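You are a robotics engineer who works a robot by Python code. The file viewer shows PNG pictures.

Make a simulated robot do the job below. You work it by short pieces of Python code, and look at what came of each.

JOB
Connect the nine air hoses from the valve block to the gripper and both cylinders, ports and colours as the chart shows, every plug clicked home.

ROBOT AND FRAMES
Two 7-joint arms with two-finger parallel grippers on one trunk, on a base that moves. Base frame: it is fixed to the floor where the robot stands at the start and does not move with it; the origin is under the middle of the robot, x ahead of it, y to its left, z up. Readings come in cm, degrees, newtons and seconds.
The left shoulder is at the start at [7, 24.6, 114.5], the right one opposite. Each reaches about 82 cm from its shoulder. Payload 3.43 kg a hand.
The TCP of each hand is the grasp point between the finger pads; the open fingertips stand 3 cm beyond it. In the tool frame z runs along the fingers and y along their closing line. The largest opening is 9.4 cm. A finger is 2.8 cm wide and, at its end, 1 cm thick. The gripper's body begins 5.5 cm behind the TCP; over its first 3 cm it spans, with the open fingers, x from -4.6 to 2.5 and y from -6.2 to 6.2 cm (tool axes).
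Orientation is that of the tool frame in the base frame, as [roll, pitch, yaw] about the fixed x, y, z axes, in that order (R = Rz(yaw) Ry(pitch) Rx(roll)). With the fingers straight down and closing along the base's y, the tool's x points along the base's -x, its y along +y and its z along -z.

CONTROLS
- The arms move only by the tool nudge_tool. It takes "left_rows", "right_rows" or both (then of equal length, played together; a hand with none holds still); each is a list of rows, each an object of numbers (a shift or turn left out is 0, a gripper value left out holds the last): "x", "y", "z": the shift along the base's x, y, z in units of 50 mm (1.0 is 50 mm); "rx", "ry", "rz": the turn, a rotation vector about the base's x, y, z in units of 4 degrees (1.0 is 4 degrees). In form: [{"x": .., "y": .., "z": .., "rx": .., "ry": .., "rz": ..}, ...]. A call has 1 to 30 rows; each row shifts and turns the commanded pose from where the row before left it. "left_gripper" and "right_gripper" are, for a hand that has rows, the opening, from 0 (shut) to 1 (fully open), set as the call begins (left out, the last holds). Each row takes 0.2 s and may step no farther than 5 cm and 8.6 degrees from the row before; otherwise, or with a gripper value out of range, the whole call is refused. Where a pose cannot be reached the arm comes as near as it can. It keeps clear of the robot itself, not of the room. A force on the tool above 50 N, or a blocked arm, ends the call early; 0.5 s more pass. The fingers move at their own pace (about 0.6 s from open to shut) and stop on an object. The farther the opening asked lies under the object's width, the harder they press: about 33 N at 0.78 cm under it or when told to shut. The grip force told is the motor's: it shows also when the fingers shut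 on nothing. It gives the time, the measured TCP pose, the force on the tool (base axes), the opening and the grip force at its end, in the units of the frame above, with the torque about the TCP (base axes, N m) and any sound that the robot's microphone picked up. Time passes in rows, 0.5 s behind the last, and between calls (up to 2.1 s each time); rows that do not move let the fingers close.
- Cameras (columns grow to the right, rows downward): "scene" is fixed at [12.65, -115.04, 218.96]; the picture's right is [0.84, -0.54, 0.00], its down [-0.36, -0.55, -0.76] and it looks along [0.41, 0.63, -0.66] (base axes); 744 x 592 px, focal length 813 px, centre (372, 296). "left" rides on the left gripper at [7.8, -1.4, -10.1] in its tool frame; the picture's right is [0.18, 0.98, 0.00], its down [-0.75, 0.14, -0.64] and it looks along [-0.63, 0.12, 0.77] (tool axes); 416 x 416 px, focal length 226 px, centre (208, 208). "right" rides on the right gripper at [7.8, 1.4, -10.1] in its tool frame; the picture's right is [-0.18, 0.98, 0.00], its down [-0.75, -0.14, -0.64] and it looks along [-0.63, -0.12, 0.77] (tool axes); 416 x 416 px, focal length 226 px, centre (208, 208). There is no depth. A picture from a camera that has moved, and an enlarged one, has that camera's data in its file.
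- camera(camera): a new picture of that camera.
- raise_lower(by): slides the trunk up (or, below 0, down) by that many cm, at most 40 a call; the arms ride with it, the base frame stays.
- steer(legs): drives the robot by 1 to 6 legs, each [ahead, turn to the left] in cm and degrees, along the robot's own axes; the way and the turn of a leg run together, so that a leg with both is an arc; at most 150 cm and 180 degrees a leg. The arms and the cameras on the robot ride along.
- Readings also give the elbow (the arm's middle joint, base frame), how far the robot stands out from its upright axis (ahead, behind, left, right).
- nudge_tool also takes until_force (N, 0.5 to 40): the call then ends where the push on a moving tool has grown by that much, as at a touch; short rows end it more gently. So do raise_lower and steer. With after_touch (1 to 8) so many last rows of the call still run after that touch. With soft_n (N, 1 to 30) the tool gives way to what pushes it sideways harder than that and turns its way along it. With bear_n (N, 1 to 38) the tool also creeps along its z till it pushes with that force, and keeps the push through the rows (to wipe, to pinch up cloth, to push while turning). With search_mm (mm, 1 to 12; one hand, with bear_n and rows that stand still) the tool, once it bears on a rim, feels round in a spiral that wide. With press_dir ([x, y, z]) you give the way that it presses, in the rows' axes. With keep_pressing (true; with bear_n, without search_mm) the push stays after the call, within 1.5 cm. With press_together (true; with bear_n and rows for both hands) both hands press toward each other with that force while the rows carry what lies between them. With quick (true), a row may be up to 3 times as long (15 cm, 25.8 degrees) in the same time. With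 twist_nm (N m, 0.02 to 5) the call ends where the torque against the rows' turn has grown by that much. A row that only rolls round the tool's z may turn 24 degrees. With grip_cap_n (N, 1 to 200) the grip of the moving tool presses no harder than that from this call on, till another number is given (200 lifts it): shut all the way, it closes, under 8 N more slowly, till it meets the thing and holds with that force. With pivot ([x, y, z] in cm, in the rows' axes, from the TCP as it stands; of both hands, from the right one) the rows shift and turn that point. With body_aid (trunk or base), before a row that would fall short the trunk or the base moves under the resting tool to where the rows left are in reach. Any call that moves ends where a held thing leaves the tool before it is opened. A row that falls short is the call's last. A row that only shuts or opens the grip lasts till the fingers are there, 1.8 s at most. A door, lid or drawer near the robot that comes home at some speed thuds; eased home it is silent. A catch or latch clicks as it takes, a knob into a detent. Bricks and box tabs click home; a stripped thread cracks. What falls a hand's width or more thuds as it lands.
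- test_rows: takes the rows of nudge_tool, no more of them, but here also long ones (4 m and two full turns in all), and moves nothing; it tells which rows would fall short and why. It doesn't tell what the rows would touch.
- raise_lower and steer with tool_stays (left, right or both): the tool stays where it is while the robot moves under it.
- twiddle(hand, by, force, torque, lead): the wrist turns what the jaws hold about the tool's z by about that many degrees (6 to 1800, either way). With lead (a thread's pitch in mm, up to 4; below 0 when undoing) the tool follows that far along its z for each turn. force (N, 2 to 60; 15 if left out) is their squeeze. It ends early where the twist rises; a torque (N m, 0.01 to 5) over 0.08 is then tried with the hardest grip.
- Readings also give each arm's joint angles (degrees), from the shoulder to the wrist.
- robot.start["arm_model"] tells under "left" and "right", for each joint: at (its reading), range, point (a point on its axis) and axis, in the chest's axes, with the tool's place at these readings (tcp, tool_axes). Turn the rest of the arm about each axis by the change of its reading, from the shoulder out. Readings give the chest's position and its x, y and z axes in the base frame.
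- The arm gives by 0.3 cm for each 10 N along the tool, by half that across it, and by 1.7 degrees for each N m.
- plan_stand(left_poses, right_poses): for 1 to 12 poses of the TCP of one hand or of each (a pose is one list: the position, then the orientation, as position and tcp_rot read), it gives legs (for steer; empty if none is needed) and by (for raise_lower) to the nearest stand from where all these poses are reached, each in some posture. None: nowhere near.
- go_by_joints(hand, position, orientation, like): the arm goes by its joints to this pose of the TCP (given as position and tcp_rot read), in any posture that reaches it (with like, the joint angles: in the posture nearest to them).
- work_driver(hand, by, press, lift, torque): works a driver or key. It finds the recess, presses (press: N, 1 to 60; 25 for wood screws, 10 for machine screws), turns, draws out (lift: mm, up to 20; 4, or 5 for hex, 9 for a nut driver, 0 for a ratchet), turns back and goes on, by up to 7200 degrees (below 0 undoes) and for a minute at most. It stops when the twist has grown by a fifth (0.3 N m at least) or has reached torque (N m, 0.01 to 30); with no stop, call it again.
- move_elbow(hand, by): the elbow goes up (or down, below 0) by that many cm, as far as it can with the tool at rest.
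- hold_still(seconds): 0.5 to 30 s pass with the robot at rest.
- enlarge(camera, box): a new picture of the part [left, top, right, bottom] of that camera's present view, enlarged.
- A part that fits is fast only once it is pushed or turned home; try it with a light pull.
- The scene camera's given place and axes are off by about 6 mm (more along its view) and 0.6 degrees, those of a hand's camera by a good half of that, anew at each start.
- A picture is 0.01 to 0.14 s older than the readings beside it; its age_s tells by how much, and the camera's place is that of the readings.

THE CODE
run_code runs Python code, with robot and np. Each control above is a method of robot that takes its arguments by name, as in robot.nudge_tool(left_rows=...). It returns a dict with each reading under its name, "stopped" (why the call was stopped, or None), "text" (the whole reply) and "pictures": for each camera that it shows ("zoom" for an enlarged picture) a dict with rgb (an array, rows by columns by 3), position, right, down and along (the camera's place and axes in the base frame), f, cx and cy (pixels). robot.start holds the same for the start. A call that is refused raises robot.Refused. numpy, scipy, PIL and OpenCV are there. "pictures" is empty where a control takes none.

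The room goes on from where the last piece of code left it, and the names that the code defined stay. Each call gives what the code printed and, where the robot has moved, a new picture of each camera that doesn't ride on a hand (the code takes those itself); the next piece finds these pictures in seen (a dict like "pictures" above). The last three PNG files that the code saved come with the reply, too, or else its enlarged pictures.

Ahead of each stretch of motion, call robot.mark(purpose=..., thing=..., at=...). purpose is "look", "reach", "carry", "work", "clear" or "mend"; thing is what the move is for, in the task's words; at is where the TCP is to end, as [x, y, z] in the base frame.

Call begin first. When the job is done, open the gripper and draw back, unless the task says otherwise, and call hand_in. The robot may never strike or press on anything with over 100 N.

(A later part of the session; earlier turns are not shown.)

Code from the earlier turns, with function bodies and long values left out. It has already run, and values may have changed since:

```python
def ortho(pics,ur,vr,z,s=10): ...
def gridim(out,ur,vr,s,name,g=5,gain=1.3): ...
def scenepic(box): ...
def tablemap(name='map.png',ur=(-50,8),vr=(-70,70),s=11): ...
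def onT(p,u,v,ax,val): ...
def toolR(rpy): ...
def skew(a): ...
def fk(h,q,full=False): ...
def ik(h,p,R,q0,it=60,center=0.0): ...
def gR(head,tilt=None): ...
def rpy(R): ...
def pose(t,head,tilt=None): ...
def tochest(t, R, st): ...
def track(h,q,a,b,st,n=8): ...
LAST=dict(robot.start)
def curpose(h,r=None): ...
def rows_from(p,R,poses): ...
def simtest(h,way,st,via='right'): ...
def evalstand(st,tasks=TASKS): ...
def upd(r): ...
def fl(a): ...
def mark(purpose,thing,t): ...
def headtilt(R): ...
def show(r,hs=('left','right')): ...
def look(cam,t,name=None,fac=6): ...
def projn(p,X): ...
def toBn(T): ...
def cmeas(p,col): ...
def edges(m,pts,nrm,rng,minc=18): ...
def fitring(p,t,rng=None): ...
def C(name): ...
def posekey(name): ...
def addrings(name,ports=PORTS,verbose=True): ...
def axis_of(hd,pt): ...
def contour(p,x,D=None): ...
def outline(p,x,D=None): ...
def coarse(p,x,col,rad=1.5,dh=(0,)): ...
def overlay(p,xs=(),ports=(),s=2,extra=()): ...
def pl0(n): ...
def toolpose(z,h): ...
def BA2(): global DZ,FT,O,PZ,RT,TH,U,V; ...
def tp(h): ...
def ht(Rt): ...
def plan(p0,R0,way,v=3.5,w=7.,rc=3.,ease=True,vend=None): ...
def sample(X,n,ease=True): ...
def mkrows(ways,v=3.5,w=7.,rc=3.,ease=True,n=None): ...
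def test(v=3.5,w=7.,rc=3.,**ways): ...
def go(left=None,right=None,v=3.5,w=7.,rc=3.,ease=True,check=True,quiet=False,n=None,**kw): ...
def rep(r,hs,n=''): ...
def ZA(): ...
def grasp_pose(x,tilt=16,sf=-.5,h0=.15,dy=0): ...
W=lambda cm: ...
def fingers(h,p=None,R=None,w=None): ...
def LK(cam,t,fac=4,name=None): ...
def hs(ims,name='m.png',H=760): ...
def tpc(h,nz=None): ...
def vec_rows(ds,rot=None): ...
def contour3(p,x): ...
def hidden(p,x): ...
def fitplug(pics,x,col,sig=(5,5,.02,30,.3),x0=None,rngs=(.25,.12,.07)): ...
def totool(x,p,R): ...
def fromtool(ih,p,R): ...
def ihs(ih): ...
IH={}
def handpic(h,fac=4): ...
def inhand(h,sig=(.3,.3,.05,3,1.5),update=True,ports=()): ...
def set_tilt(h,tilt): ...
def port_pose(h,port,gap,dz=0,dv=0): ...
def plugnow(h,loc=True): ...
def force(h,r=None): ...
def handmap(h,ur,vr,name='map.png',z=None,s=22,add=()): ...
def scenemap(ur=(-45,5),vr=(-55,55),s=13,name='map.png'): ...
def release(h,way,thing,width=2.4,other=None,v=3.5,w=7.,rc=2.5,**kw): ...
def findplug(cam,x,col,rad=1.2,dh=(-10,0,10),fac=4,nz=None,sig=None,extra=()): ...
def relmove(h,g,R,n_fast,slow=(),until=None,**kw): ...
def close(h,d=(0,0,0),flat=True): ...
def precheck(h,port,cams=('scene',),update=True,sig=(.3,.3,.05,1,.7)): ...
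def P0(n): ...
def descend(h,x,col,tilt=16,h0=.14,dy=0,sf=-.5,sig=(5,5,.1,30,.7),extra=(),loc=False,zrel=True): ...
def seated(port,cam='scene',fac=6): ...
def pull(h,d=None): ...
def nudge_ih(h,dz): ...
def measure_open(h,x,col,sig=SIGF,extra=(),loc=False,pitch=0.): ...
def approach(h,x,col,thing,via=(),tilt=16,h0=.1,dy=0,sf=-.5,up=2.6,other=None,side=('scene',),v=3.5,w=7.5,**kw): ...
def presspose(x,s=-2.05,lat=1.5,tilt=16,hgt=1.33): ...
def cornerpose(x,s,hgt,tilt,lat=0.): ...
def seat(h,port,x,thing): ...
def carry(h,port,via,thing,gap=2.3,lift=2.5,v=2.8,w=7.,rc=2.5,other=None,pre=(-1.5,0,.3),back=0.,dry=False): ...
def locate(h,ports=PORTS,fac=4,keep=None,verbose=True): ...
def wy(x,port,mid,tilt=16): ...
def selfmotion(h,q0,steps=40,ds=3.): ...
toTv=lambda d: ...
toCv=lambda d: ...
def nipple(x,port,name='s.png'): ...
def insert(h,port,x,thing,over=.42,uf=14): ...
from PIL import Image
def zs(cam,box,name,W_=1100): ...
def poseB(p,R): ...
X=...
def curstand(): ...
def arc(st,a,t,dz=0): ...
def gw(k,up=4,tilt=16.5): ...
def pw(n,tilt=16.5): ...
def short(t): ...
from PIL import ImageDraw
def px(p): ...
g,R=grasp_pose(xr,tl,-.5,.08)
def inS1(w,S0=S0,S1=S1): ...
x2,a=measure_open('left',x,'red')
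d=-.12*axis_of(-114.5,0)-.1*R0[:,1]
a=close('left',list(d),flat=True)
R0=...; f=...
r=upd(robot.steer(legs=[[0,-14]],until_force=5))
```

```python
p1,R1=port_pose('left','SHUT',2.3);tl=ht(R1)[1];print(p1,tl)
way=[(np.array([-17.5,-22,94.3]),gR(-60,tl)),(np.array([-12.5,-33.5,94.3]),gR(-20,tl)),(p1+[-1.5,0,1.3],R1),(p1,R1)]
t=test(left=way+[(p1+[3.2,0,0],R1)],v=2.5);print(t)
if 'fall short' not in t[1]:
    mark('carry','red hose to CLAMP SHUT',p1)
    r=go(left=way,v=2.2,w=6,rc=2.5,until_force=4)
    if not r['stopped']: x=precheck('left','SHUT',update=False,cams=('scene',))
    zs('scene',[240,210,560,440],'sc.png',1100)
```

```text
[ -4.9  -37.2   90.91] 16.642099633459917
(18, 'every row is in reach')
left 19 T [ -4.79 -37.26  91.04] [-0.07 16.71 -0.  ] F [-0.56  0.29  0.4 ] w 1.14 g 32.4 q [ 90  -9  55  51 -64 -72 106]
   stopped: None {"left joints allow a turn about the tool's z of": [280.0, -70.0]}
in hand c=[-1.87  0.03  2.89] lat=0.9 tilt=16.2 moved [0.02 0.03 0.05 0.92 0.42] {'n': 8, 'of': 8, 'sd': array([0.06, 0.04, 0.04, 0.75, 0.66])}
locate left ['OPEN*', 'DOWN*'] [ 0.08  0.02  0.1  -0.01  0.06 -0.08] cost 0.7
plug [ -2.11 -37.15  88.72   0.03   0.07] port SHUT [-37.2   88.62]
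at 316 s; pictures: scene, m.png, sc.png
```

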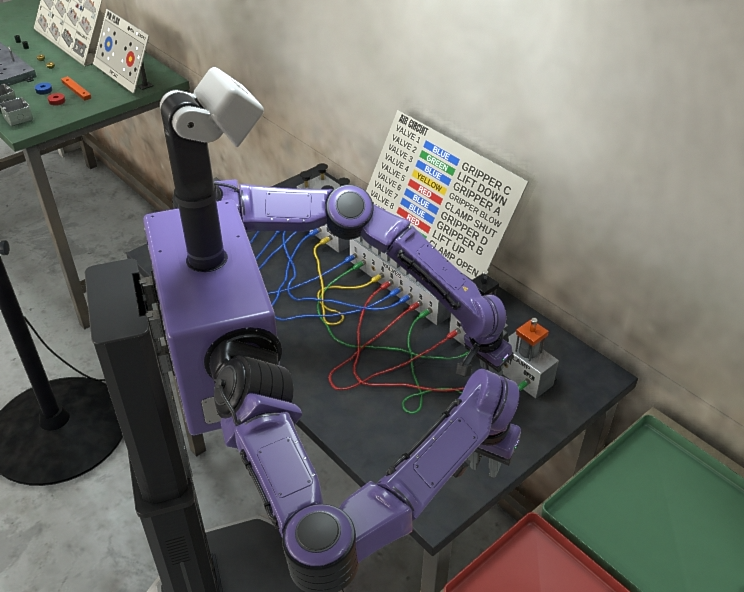

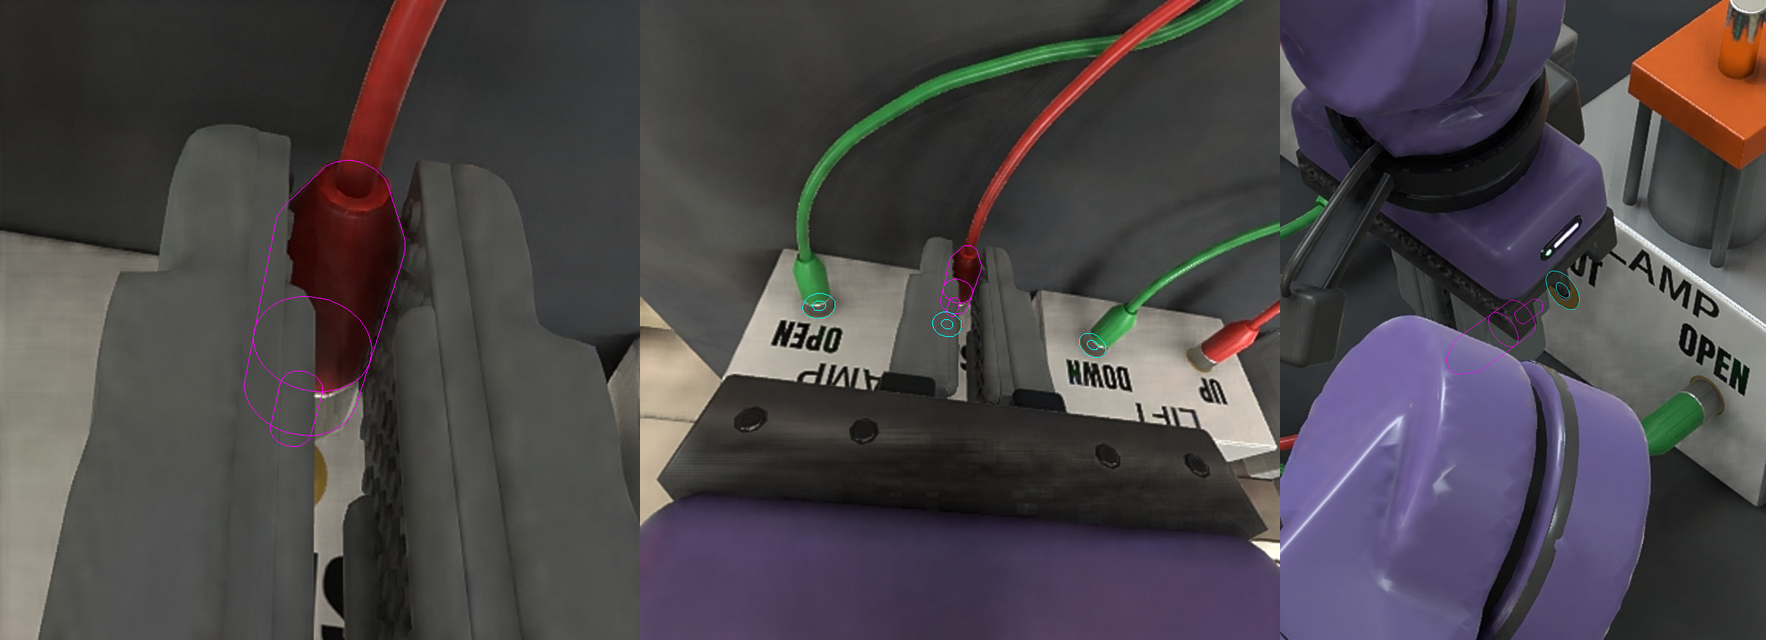

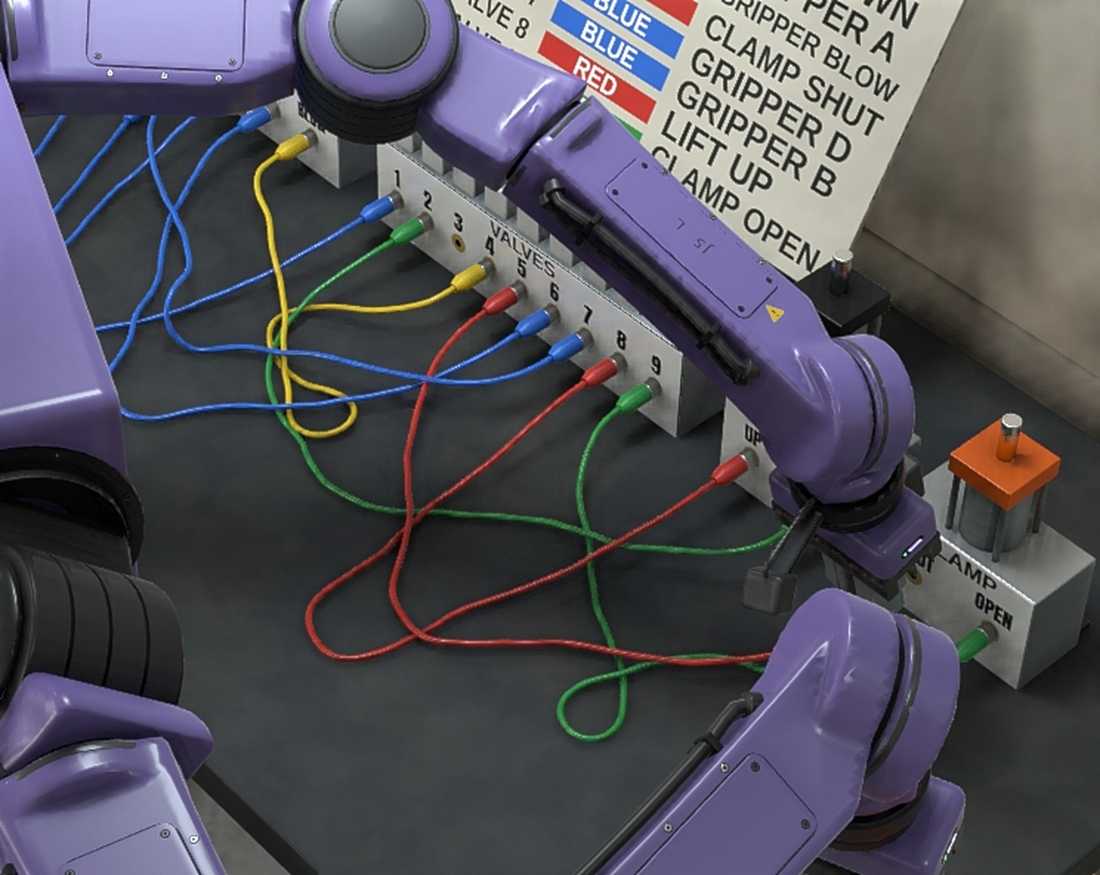

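```python
p0,R0=tp('left');t=test(left=[(p0+[3.1,0,0],R0)],v=1);print(t)
if 'fall short' not in t[1]:
    ok=seat('left','SHUT',x,'red hose into CLAMP SHUT')
zs('scene',[470,330,560,410],'sc.png',700)
```

```text
(5, 'every row is in reach')
insert SHUT heard snap F [-11.44   2.59   0.5 ] plug [ -0.19 -37.2   88.53   0.14  -0.7 ] err [-0.   -0.09] None []
pull: F [ 3.77 -2.58  0.08] plug [ -0.2  -37.19  88.52   0.05   0.32] heard None None
HOLDS {'C': 'blue', '1': 'blue', 'BLOW': 'yellow', '4': 'yellow', '2': 'green', 'D': 'blue', '5': 'red', '6': 'blue', '7': 'blue', 'OPEN': 'green', '9': 'green', 'B': 'blue', 'DOWN': 'green', '8': 'red', 'UP': 'red', 'SHUT': 'red'}
at 321 s; pictures: scene, sc.png
```

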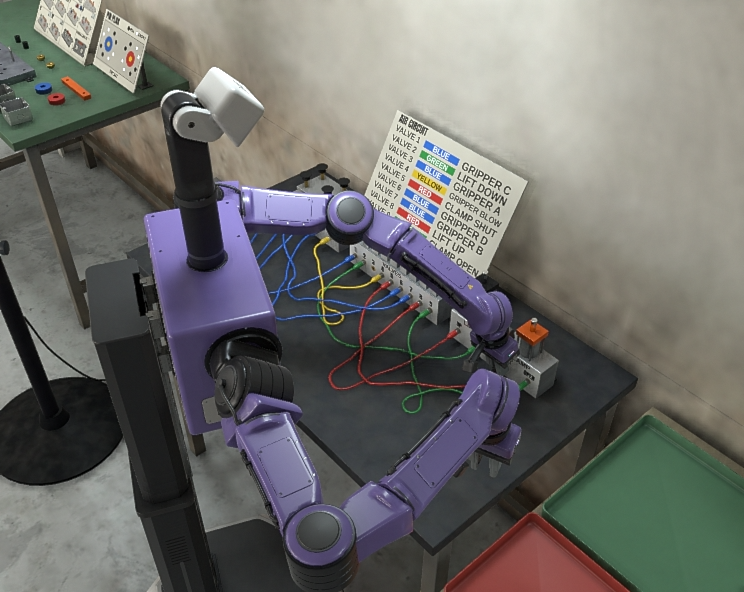

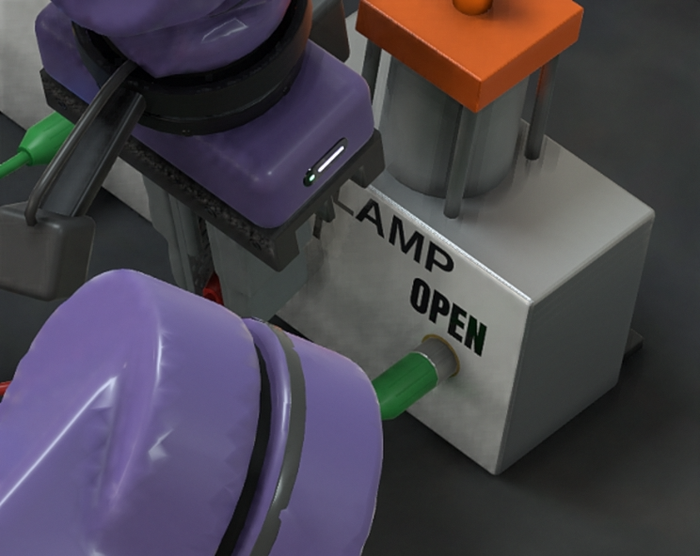

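```python
S1=curstand();tl=16.5
def P(w): return (np.array(w[:3],float),gR(w[3],w[4] if len(w)>4 else 16.5))
pre_=[(-8,-34,97.5,0,tl),(-10,-10,98,0,tl),(-10.5,20,98,12,tl)]
seq=pre_+gw('B1b')+[(-11,30,96,15,tl),(-11,12,96,0,tl)]+pw('3')+[(-11,20,97,10,tl)]+gw('B1a')+pw('A')
print(len(seq),short(simtest('left',seq,S1,via='left')['text']))
x=np.array(X['B1b']);x[2]=ZA();g,R=grasp_pose(x,16.5,-.5,.08);print(g)
way=[P(w) for w in pre_]+[(g+[-1.2,-1,6.3],R)]
print(test(left=way,v=4))
```

```text
18 OK
[-6.89 37.71 88.25]
(22, 'every row is in reach')
at 321 s; pictures: scene
```

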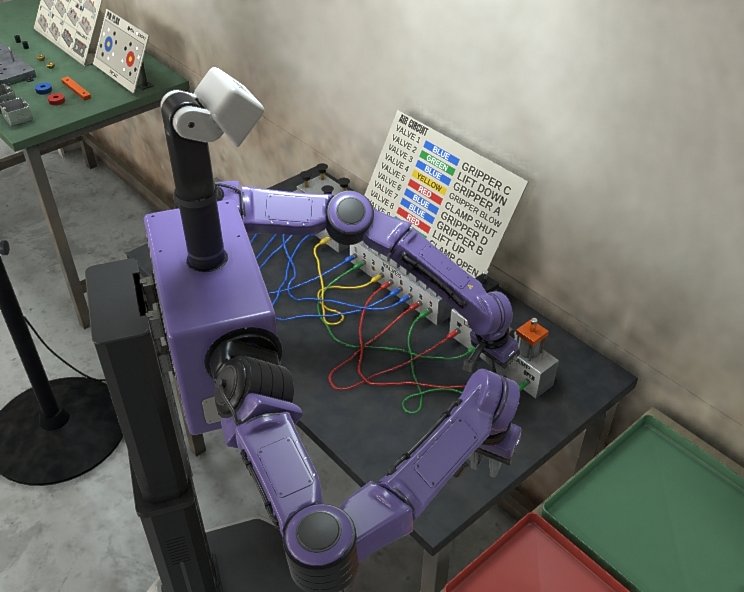

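```python
r=release('left',way,'blue hose for valve 3',width=2.3,v=4,w=8)
x,p=findplug('left',x,'blue');xb=x.copy()
try:
    xa,pa=findplug('left',X['B1a'],'blue')
except Exception as e: print(e)
f=robot.camera(camera='left')['pictures']['left']['rgb']
hs([overlay(p,[xb]),f,overlay(LK('scene',xb[:3],6),[xb])],H=640)
def fmap(x,ur,vr,z,sfs=((-.5,'yellow'),),w=2.3,s=45):
    m=handmap('left',ur,vr,'map.png',z=z,s=s);im=Image.fromarray(m);d=ImageDraw.Draw(im)
    a=axis_of(x[3],0);n=np.array([-a[1],a[0],0])
    for sf,c in sfs:
        for sg in (1,-1):
            Q=[x[:3]+a*s_+n*sg*l for s_,l in ((sf,w/2),(sf-2.7,w/2),(sf-2.7,w/2+1),(sf,w/2+1),(sf,w/2))];d.line([((vr[1]-q[1])*s,(ur[1]-q[0])*s) for q in Q],fill=c)
    im.save('map.png')
fmap(xb,(-16,0),(30,48),ZA()+2)
```

```text
left 24 T [-8.21 36.58 94.6 ] [24.13 16.18 -0.13] F [0.51 0.02 0.4 ] w 2.35 g 0.1 q [126 134  56 110 -94 -95  60]
   stopped: None {"left joints allow a turn about the tool's z of": [230.0, -110.0]}
left plug [-4.63 38.74 85.92 25.48 -0.14] 56 / 56
left plug [-6.84 43.43 85.9  28.56  0.12] 56 / 56
at 327 s; pictures: scene, map.png
```

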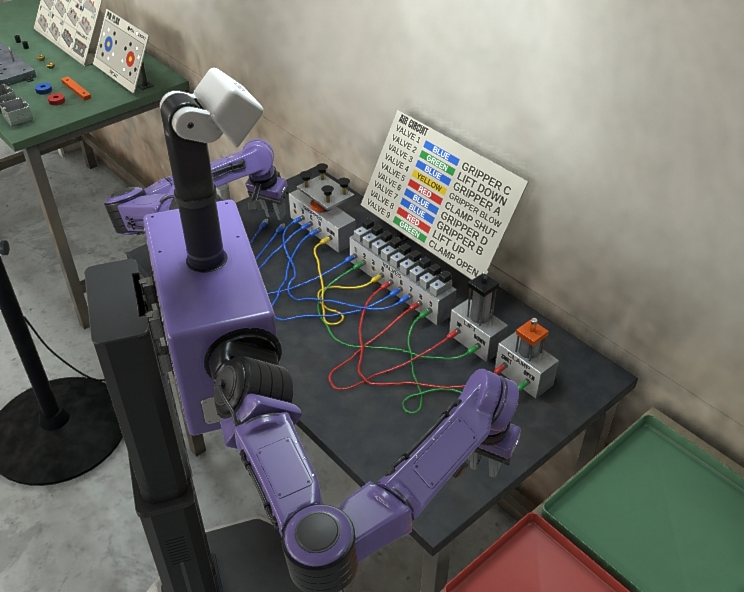

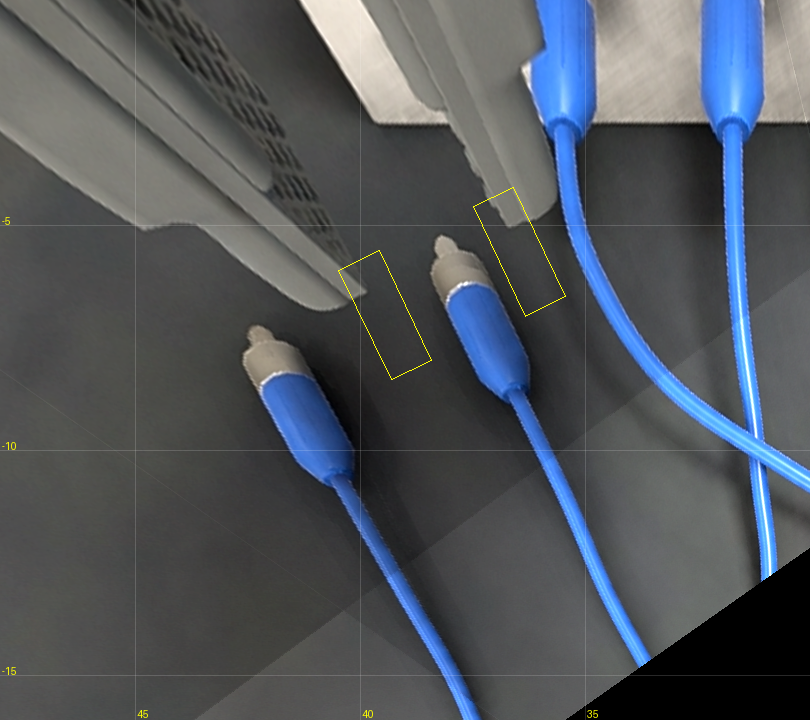

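```python
X['B1b']=list(xb);X['B1a']=list(xa)
x=approach('left',xb,'blue','blue hose for valve 3',tilt=16.5,h0=.08,dy=.22,side=('scene',))
```

```text
left 3 T [-7.12 37.85 90.9 ] [25.17 16.76  0.26] F [ 0.78 -0.22  0.2 ] w 2.35 g 0.0 q [ 129  132   50  104 -100  -88   57]
   stopped: None {"left joints allow a turn about the tool's z of": [230.0, -120.0]}
left plug [-4.59 38.74 85.94 25.22 -0.16] 54 / 54
left  T [-6.86 37.84 88.47] [25.63 16.32  0.09] F [ 0.71 -0.62 -0.5 ] w 2.35 g 0.0 q [ 131  132   45  101 -102  -84   56]
   stopped: None {"left joints allow a turn about the tool's z of": [230.0, -120.0]}
left plug [-4.38 38.78 85.94 24.87  0.01] 37 / 38
open c=[-1.83 -0.22  3.16] lat=-0.8 tilt=16.3 z cam/read 88.47 88.42
at 329 s; pictures: scene, m.png
```

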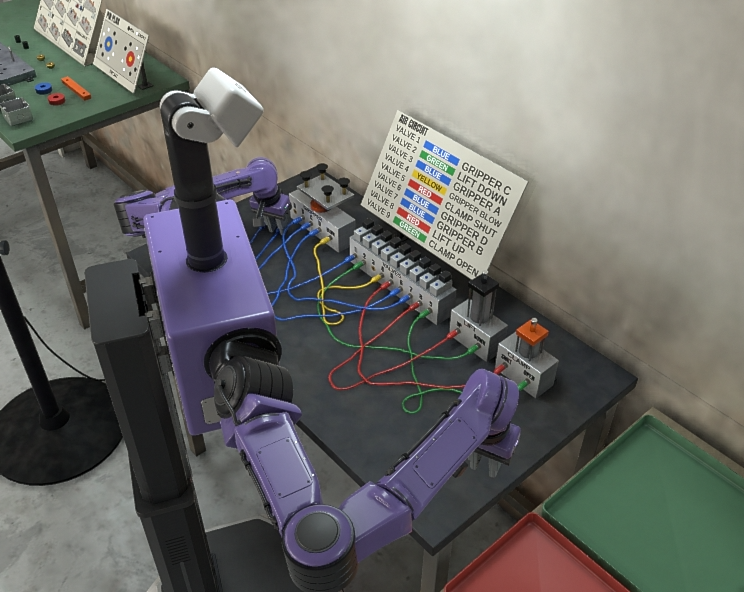

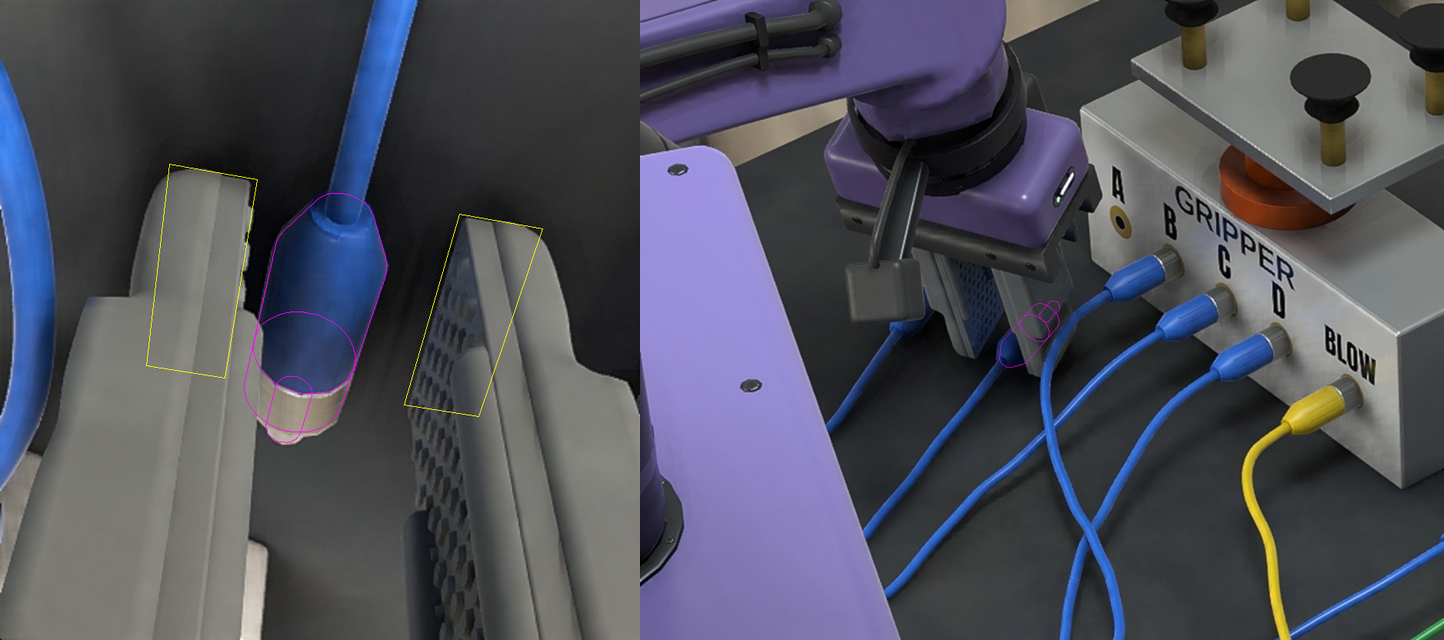

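```python
p0,R0=tp('left');d=-.2*R0[:,1]-.05*axis_of(25,0);d[2]=-.15
a=close('left',list(d),flat=True)
via=[(-10,34,96.5,18),(-11,22,97,6),(-8.5,8,96,0)]
t=carry('left','3',via,'',lift=5.5,back=1.,pre=(-1.0,0,1.8),dry=True);print(t)
if 1.1<LAST['left_gripper_width']<1.35 and 'fall short' not in t[1]:
    r=carry('left','3',via,'blue hose to valve 3',lift=5.5,back=1.,pre=(-1.0,0,1.8))
    x=precheck('left','3',update=False,cams=('scene',))
    zs('scene',[235,190,435,350],'sc.png',1000)
```

```text
closed w 1.21 g 33.1 F [-2.03  1.93  3.5 ] None expect c=[-1.92  0.    3.03] lat=0.0 tilt=16.3
in hand c=[-1.76 -0.03  3.02] lat=-0.2 tilt=16.9 moved [-0.12 -0.09 -0.03 -0.18 -0.54] {'n': 12, 'of': 12, 'sd': array([0.07, 0.05, 0.04, 0.88, 1.24])}
(18, 'every row is in reach')
left 18 T [-5.06  6.86 90.57] [-0.22 16.21 -0.22] F [-0.42  0.57  0.1 ] w 1.21 g 33.0 q [ 120   77   29  121 -102  -64   93]
   stopped: None {"left joints allow a turn about the tool's z of": [270.0, -80.0]}
in hand c=[-1.78 -0.02  3.03] lat=0.0 tilt=16.5 moved [-0.14 -0.02 -0.04  0.02 -0.18] {'n': 13, 'of': 13, 'sd': array([0.05, 0.03, 0.04, 0.57, 0.66])}
locate left ['4*', '1*', '5*'] [ 0.08  0.14 -0.02 -0.07  0.07 -0.09] cost 1.2
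plug [-2.32  6.95 88.33 -0.12 -0.04] port 3 [ 6.81 88.62]
at 334 s; pictures: scene, m.png, sc.png
```

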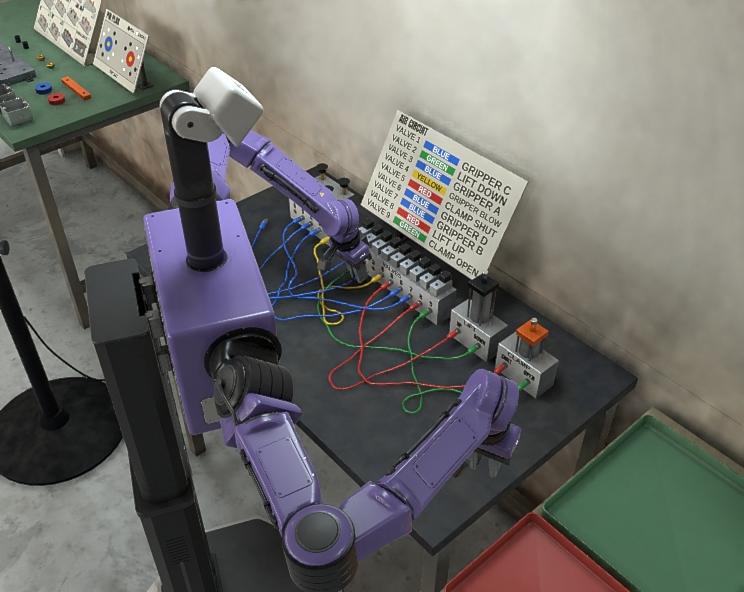

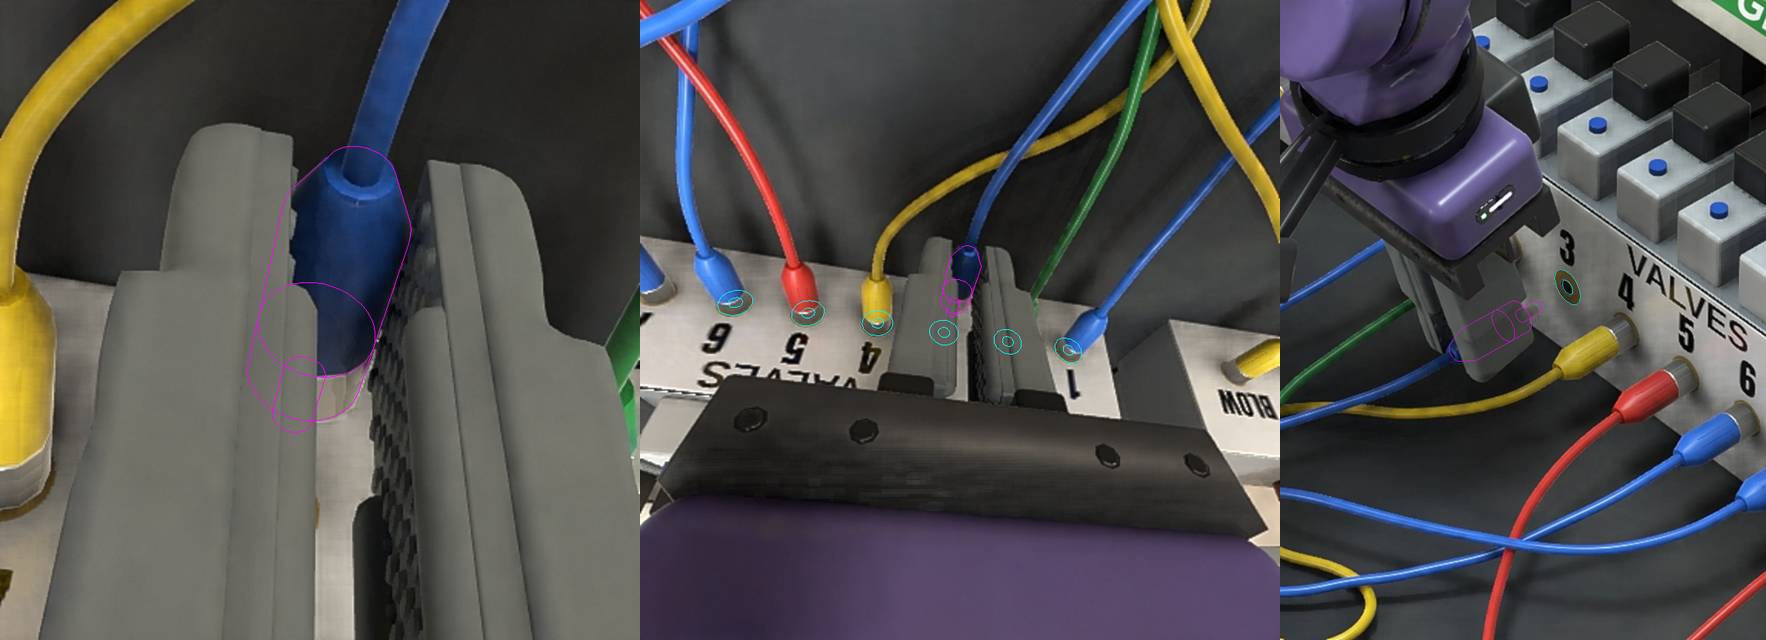

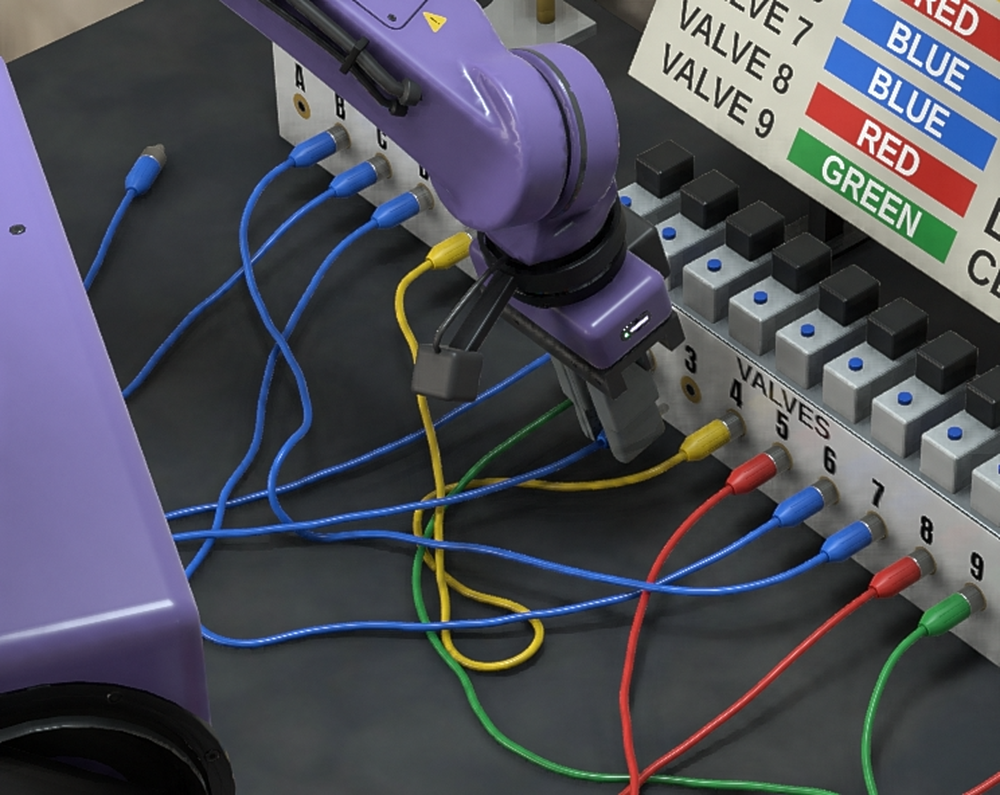

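```python
IH['left']=(np.array([-1.79,-.02,3.03]),IH['left'][1]);x=fromtool(IH['left'],*tpc('left'));print(x)
ok=seat('left','3',x,'blue hose into valve 3')
xa,pa=findplug('scene',X['B1a'],'blue',fac=6)
hs([overlay(pa,[xa])],H=500)
```

```text
[-2.44  6.93 88.3  -0.12 -0.04]
insert 3 heard snap F [-11.41   1.47   0.4 ] plug [-0.09  6.76 88.66 -0.01 -0.69] err [-0.05  0.04] None []
pull: F [ 4.04  0.81 -0.49] plug [-0.1   6.76 88.66 -0.04  0.25] heard None None
HOLDS {'C': 'blue', '1': 'blue', 'BLOW': 'yellow', '4': 'yellow', '2': 'green', 'D': 'blue', '5': 'red', '6': 'blue', '7': 'blue', 'OPEN': 'green', '9': 'green', 'B': 'blue', 'DOWN': 'green', '8': 'red', 'UP': 'red', 'SHUT': 'red', '3': 'blue'}
scene plug [-7.78 43.3  85.9  41.85 -0.23] 54 / 56
at 338 s; pictures: scene, m.png
```

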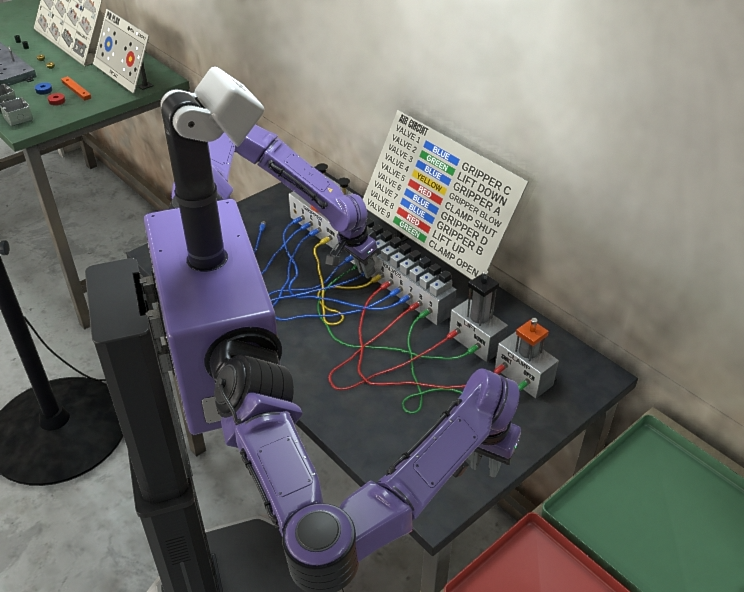

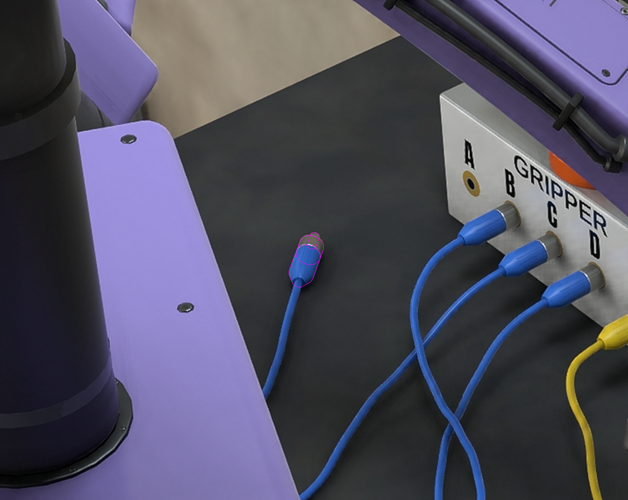

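```python
X['B1a']=list(xa);x=xa.copy();g,R=grasp_pose(x,16.5,-.5,.08);print(g)
way=[P((-7.5,9,97,2)),P((-9.5,28,96.5,24)),(g+[-.3,-.8,5.5],R)]
p1,R1=port_pose('left','A',2.3)
t=test(left=way+[(g,R),(g+[0,0,3],R),(p1+[-1.5,.5,1],R1),(p1,R1),(p1+[3.2,0,0],R1)],v=3.5);print(t)
if 'fall short' not in t[1]:
    r=release('left',way,'blue hose for GRIPPER A',width=2.3,v=3.6,w=8)
    x,p=findplug('left',x,'blue')
    f=robot.camera(camera='left')['pictures']['left']['rgb'];hs([overlay(p,[x]),f],H=640)
```

```text
[-9.69 41.59 88.25]
(23, 'every row is in reach')
left 15 T [-10.08  40.94  93.65] [41.52 16.08 -0.15] F [ 0.72  0.7  -0.7 ] w 2.34 g 0.1 q [127 136  57 107 -97 -97  72]
   stopped: None {"left joints allow a turn about the tool's z of": [240.0, -100.0]}
left plug [-7.87 43.15 85.94 42.21 -0.19] 56 / 56
at 342 s; pictures: scene, m.png
```

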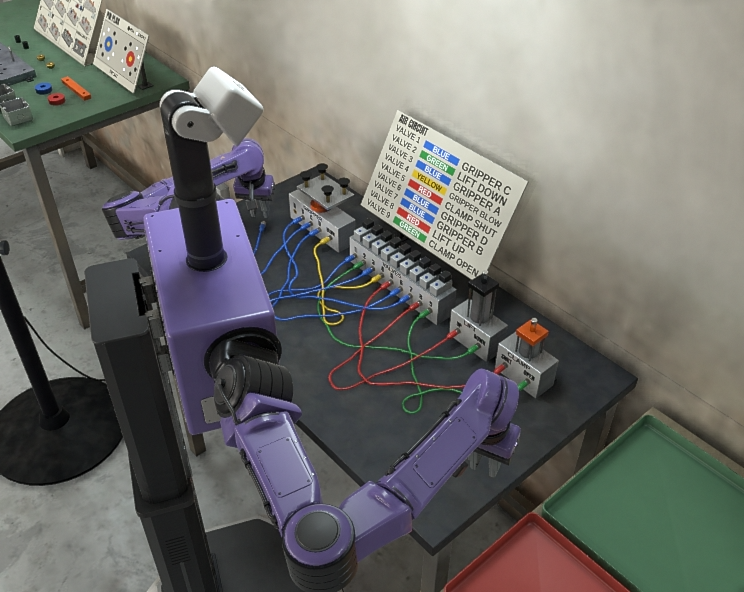

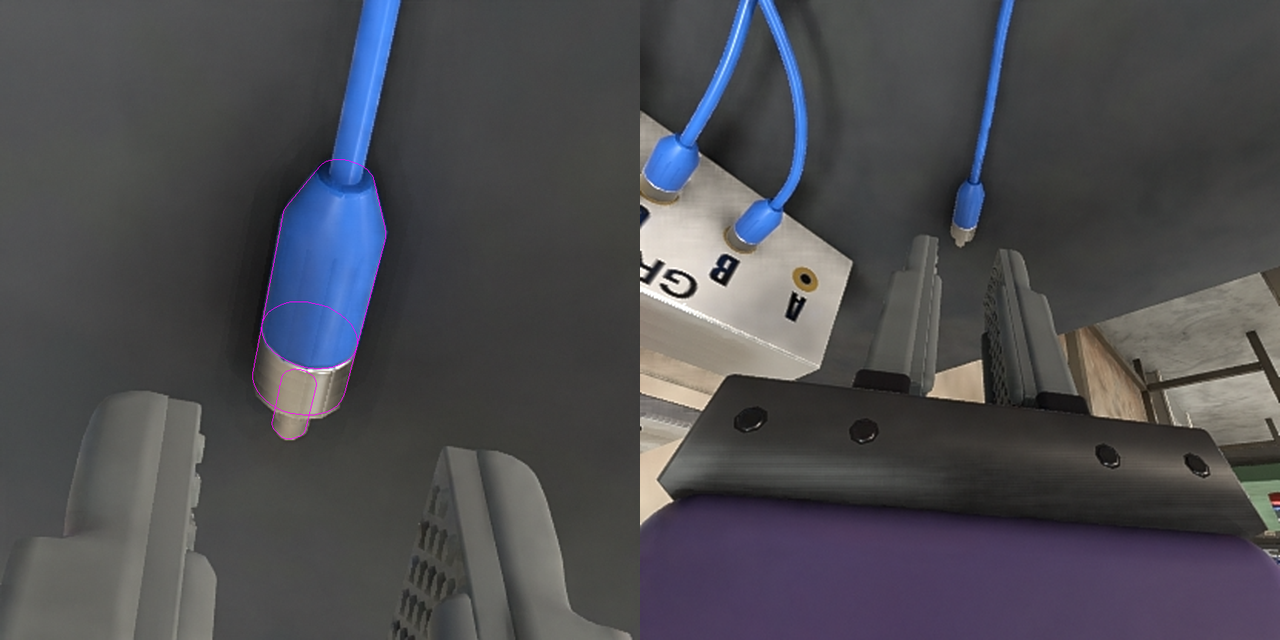

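```python
x=approach('left',x,'blue','blue hose for GRIPPER A',tilt=16.5,h0=.08,sf=-.55,side=())
```

```text
left 3 T [-9.74 41.2  90.96] [42.14 16.71  0.05] F [-0.07  0.21  0.1 ] w 2.34 g 0.0 q [ 125  134   53  104 -101  -89   71]
   stopped: None {"left joints allow a turn about the tool's z of": [240.0, -100.0]}
left plug [-7.78 43.06 85.92 42.24 -0.11] 56 / 56
left  T [-9.66 41.4  88.34] [42.59 16.05  0.07] F [-0.22  0.54 -0.1 ] w 2.34 g 0.0 q [ 126  133   49  100 -103  -84   70]
   stopped: None {"left joints allow a turn about the tool's z of": [240.0, -100.0]}
left plug [-7.69 43.19 85.92 41.74  0.02] 56 / 56
open c=[-1.89 -0.02  3.06] lat=-0.8 tilt=16.0 z cam/read 88.34 88.34
at 345 s; pictures: scene, m.png
```

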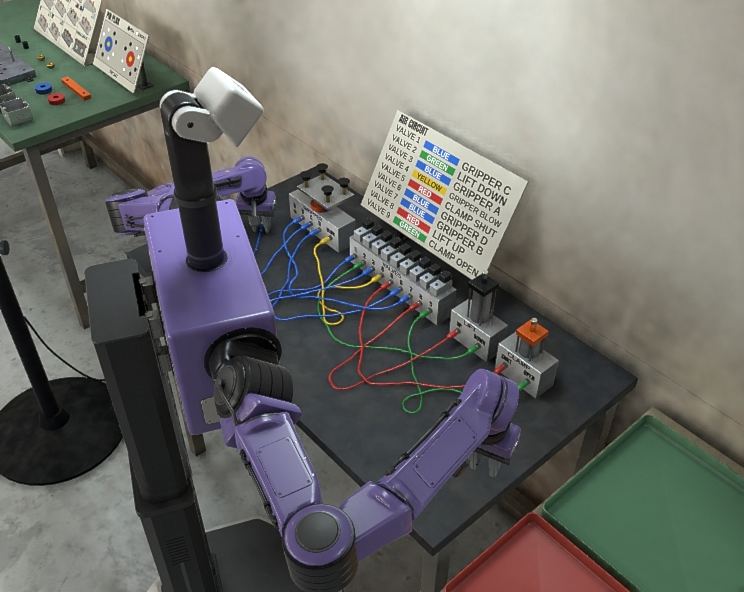

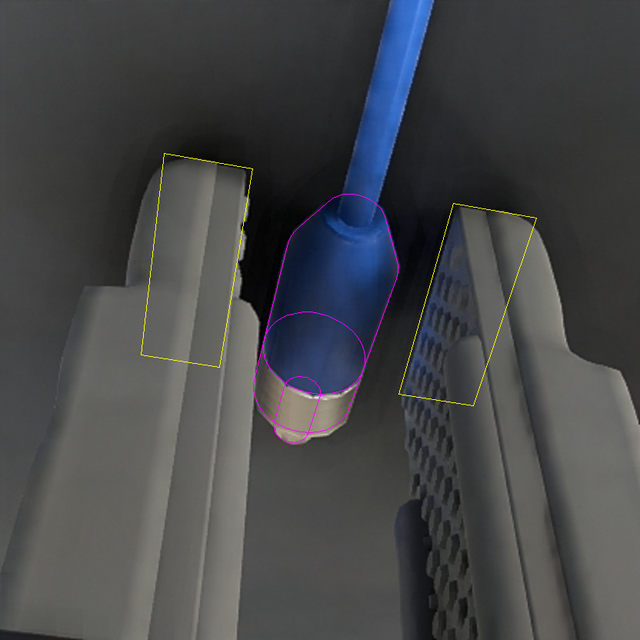

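```python
a=close('left',[0,0,-.03],flat=True)
via=[(-8.4,40.1,91.4,14)]
t=carry('left','A',via,'',lift=1.8,pre=(-1.2,0,.2),dry=True,v=2,rc=1.5);print(t)
if 1.1<LAST['left_gripper_width']<1.35 and 'fall short' not in t[1]:
    r=carry('left','A',via,'blue hose to GRIPPER A',lift=1.8,pre=(-1.2,0,.2),v=2,rc=1.5)
    x=precheck('left','A',update=False,cams=('scene',))
    p0,R0=tp('left');print(test(left=[(p0+[3.2,0,0],R0)],v=1))
```

```text
closed w 1.21 g 32.9 F [-0.26 -0.36  0.3 ] None expect c=[-1.9   0.    3.03] lat=0.0 tilt=16.0
in hand c=[-1.88  0.08  3.03] lat=1.4 tilt=15.9 moved [-0.07  0.05 -0.    1.36  0.16] {'n': 10, 'of': 11, 'sd': array([0.07, 0.07, 0.04, 1.2 , 1.22])}
(10, 'every row is in reach')
left 10 T [-5.15 38.99 90.97] [-0.22 16.36  0.02] F [ 0.41  0.04 -0.2 ] w 1.18 g 33.2 q [130 128  50  95 -90 -82  23]
   stopped: None {"left joints allow a turn about the tool's z of": [190.0, -150.0]}
in hand c=[-1.92  0.02  3.04] lat=0.1 tilt=16.1 moved [ 0.02  0.02 -0.01  0.09 -0.05] {'n': 10, 'of': 10, 'sd': array([0.05, 0.03, 0.04, 0.64, 0.65])}
locate left ['B*', 'C*', 'D*'] [ 0.1  -0.    0.05 -0.01  0.09  0.04] cost 0.8
plug [-2.45 39.11 88.56 -0.17  0.3 ] port A [39.03 88.62]
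(5, 'every row is in reach')
at 348 s; pictures: scene, m.png
```

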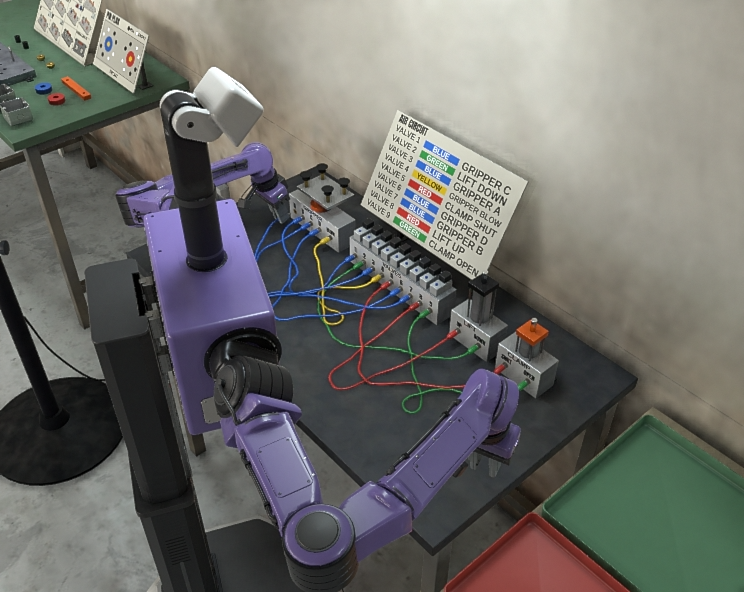

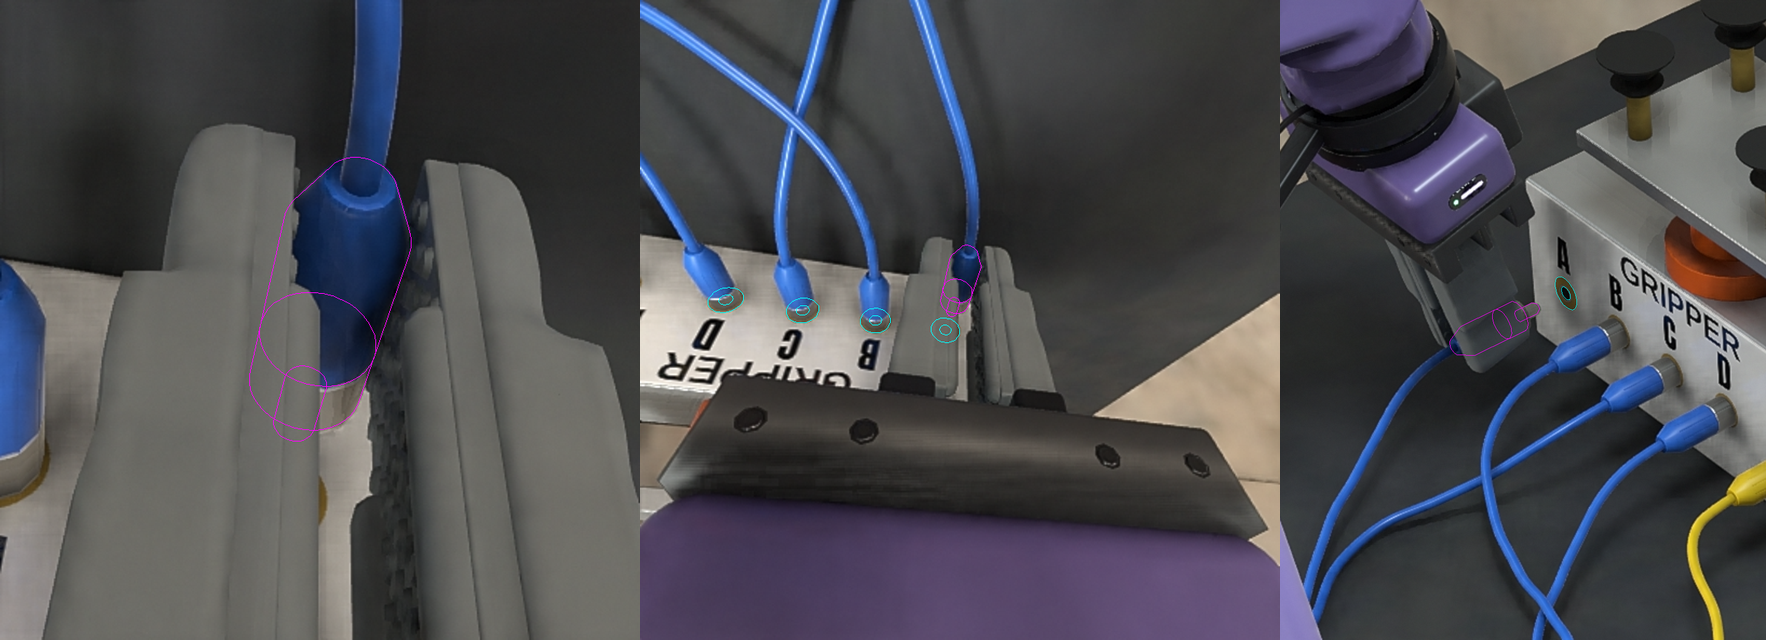

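```python
ok=seat('left','A',x,'blue hose into GRIPPER A')
zs('scene',[250,170,350,250],'sc.png',800)
```

```text
insert A heard snap F [-4.06  1.85  2.7 ] plug [-0.07 39.01 88.59 -0.04 -0.16] err [-0.02 -0.03] stopped in row 13 (left hand): the force on the tool changed by as much as was asked; the commanded pose now lies on the row's line, as far along as the tool got []
pull: F [7.06 4.   0.95] plug [-0.12 39.03 88.61 -0.19  0.82] heard None None
HOLDS {'C': 'blue', '1': 'blue', 'BLOW': 'yellow', '4': 'yellow', '2': 'green', 'D': 'blue', '5': 'red', '6': 'blue', '7': 'blue', 'OPEN': 'green', '9': 'green', 'B': 'blue', 'DOWN': 'green', '8': 'red', 'UP': 'red', 'SHUT': 'red', '3': 'blue', 'A': 'blue'}
at 353 s; pictures: scene, sc.png
```

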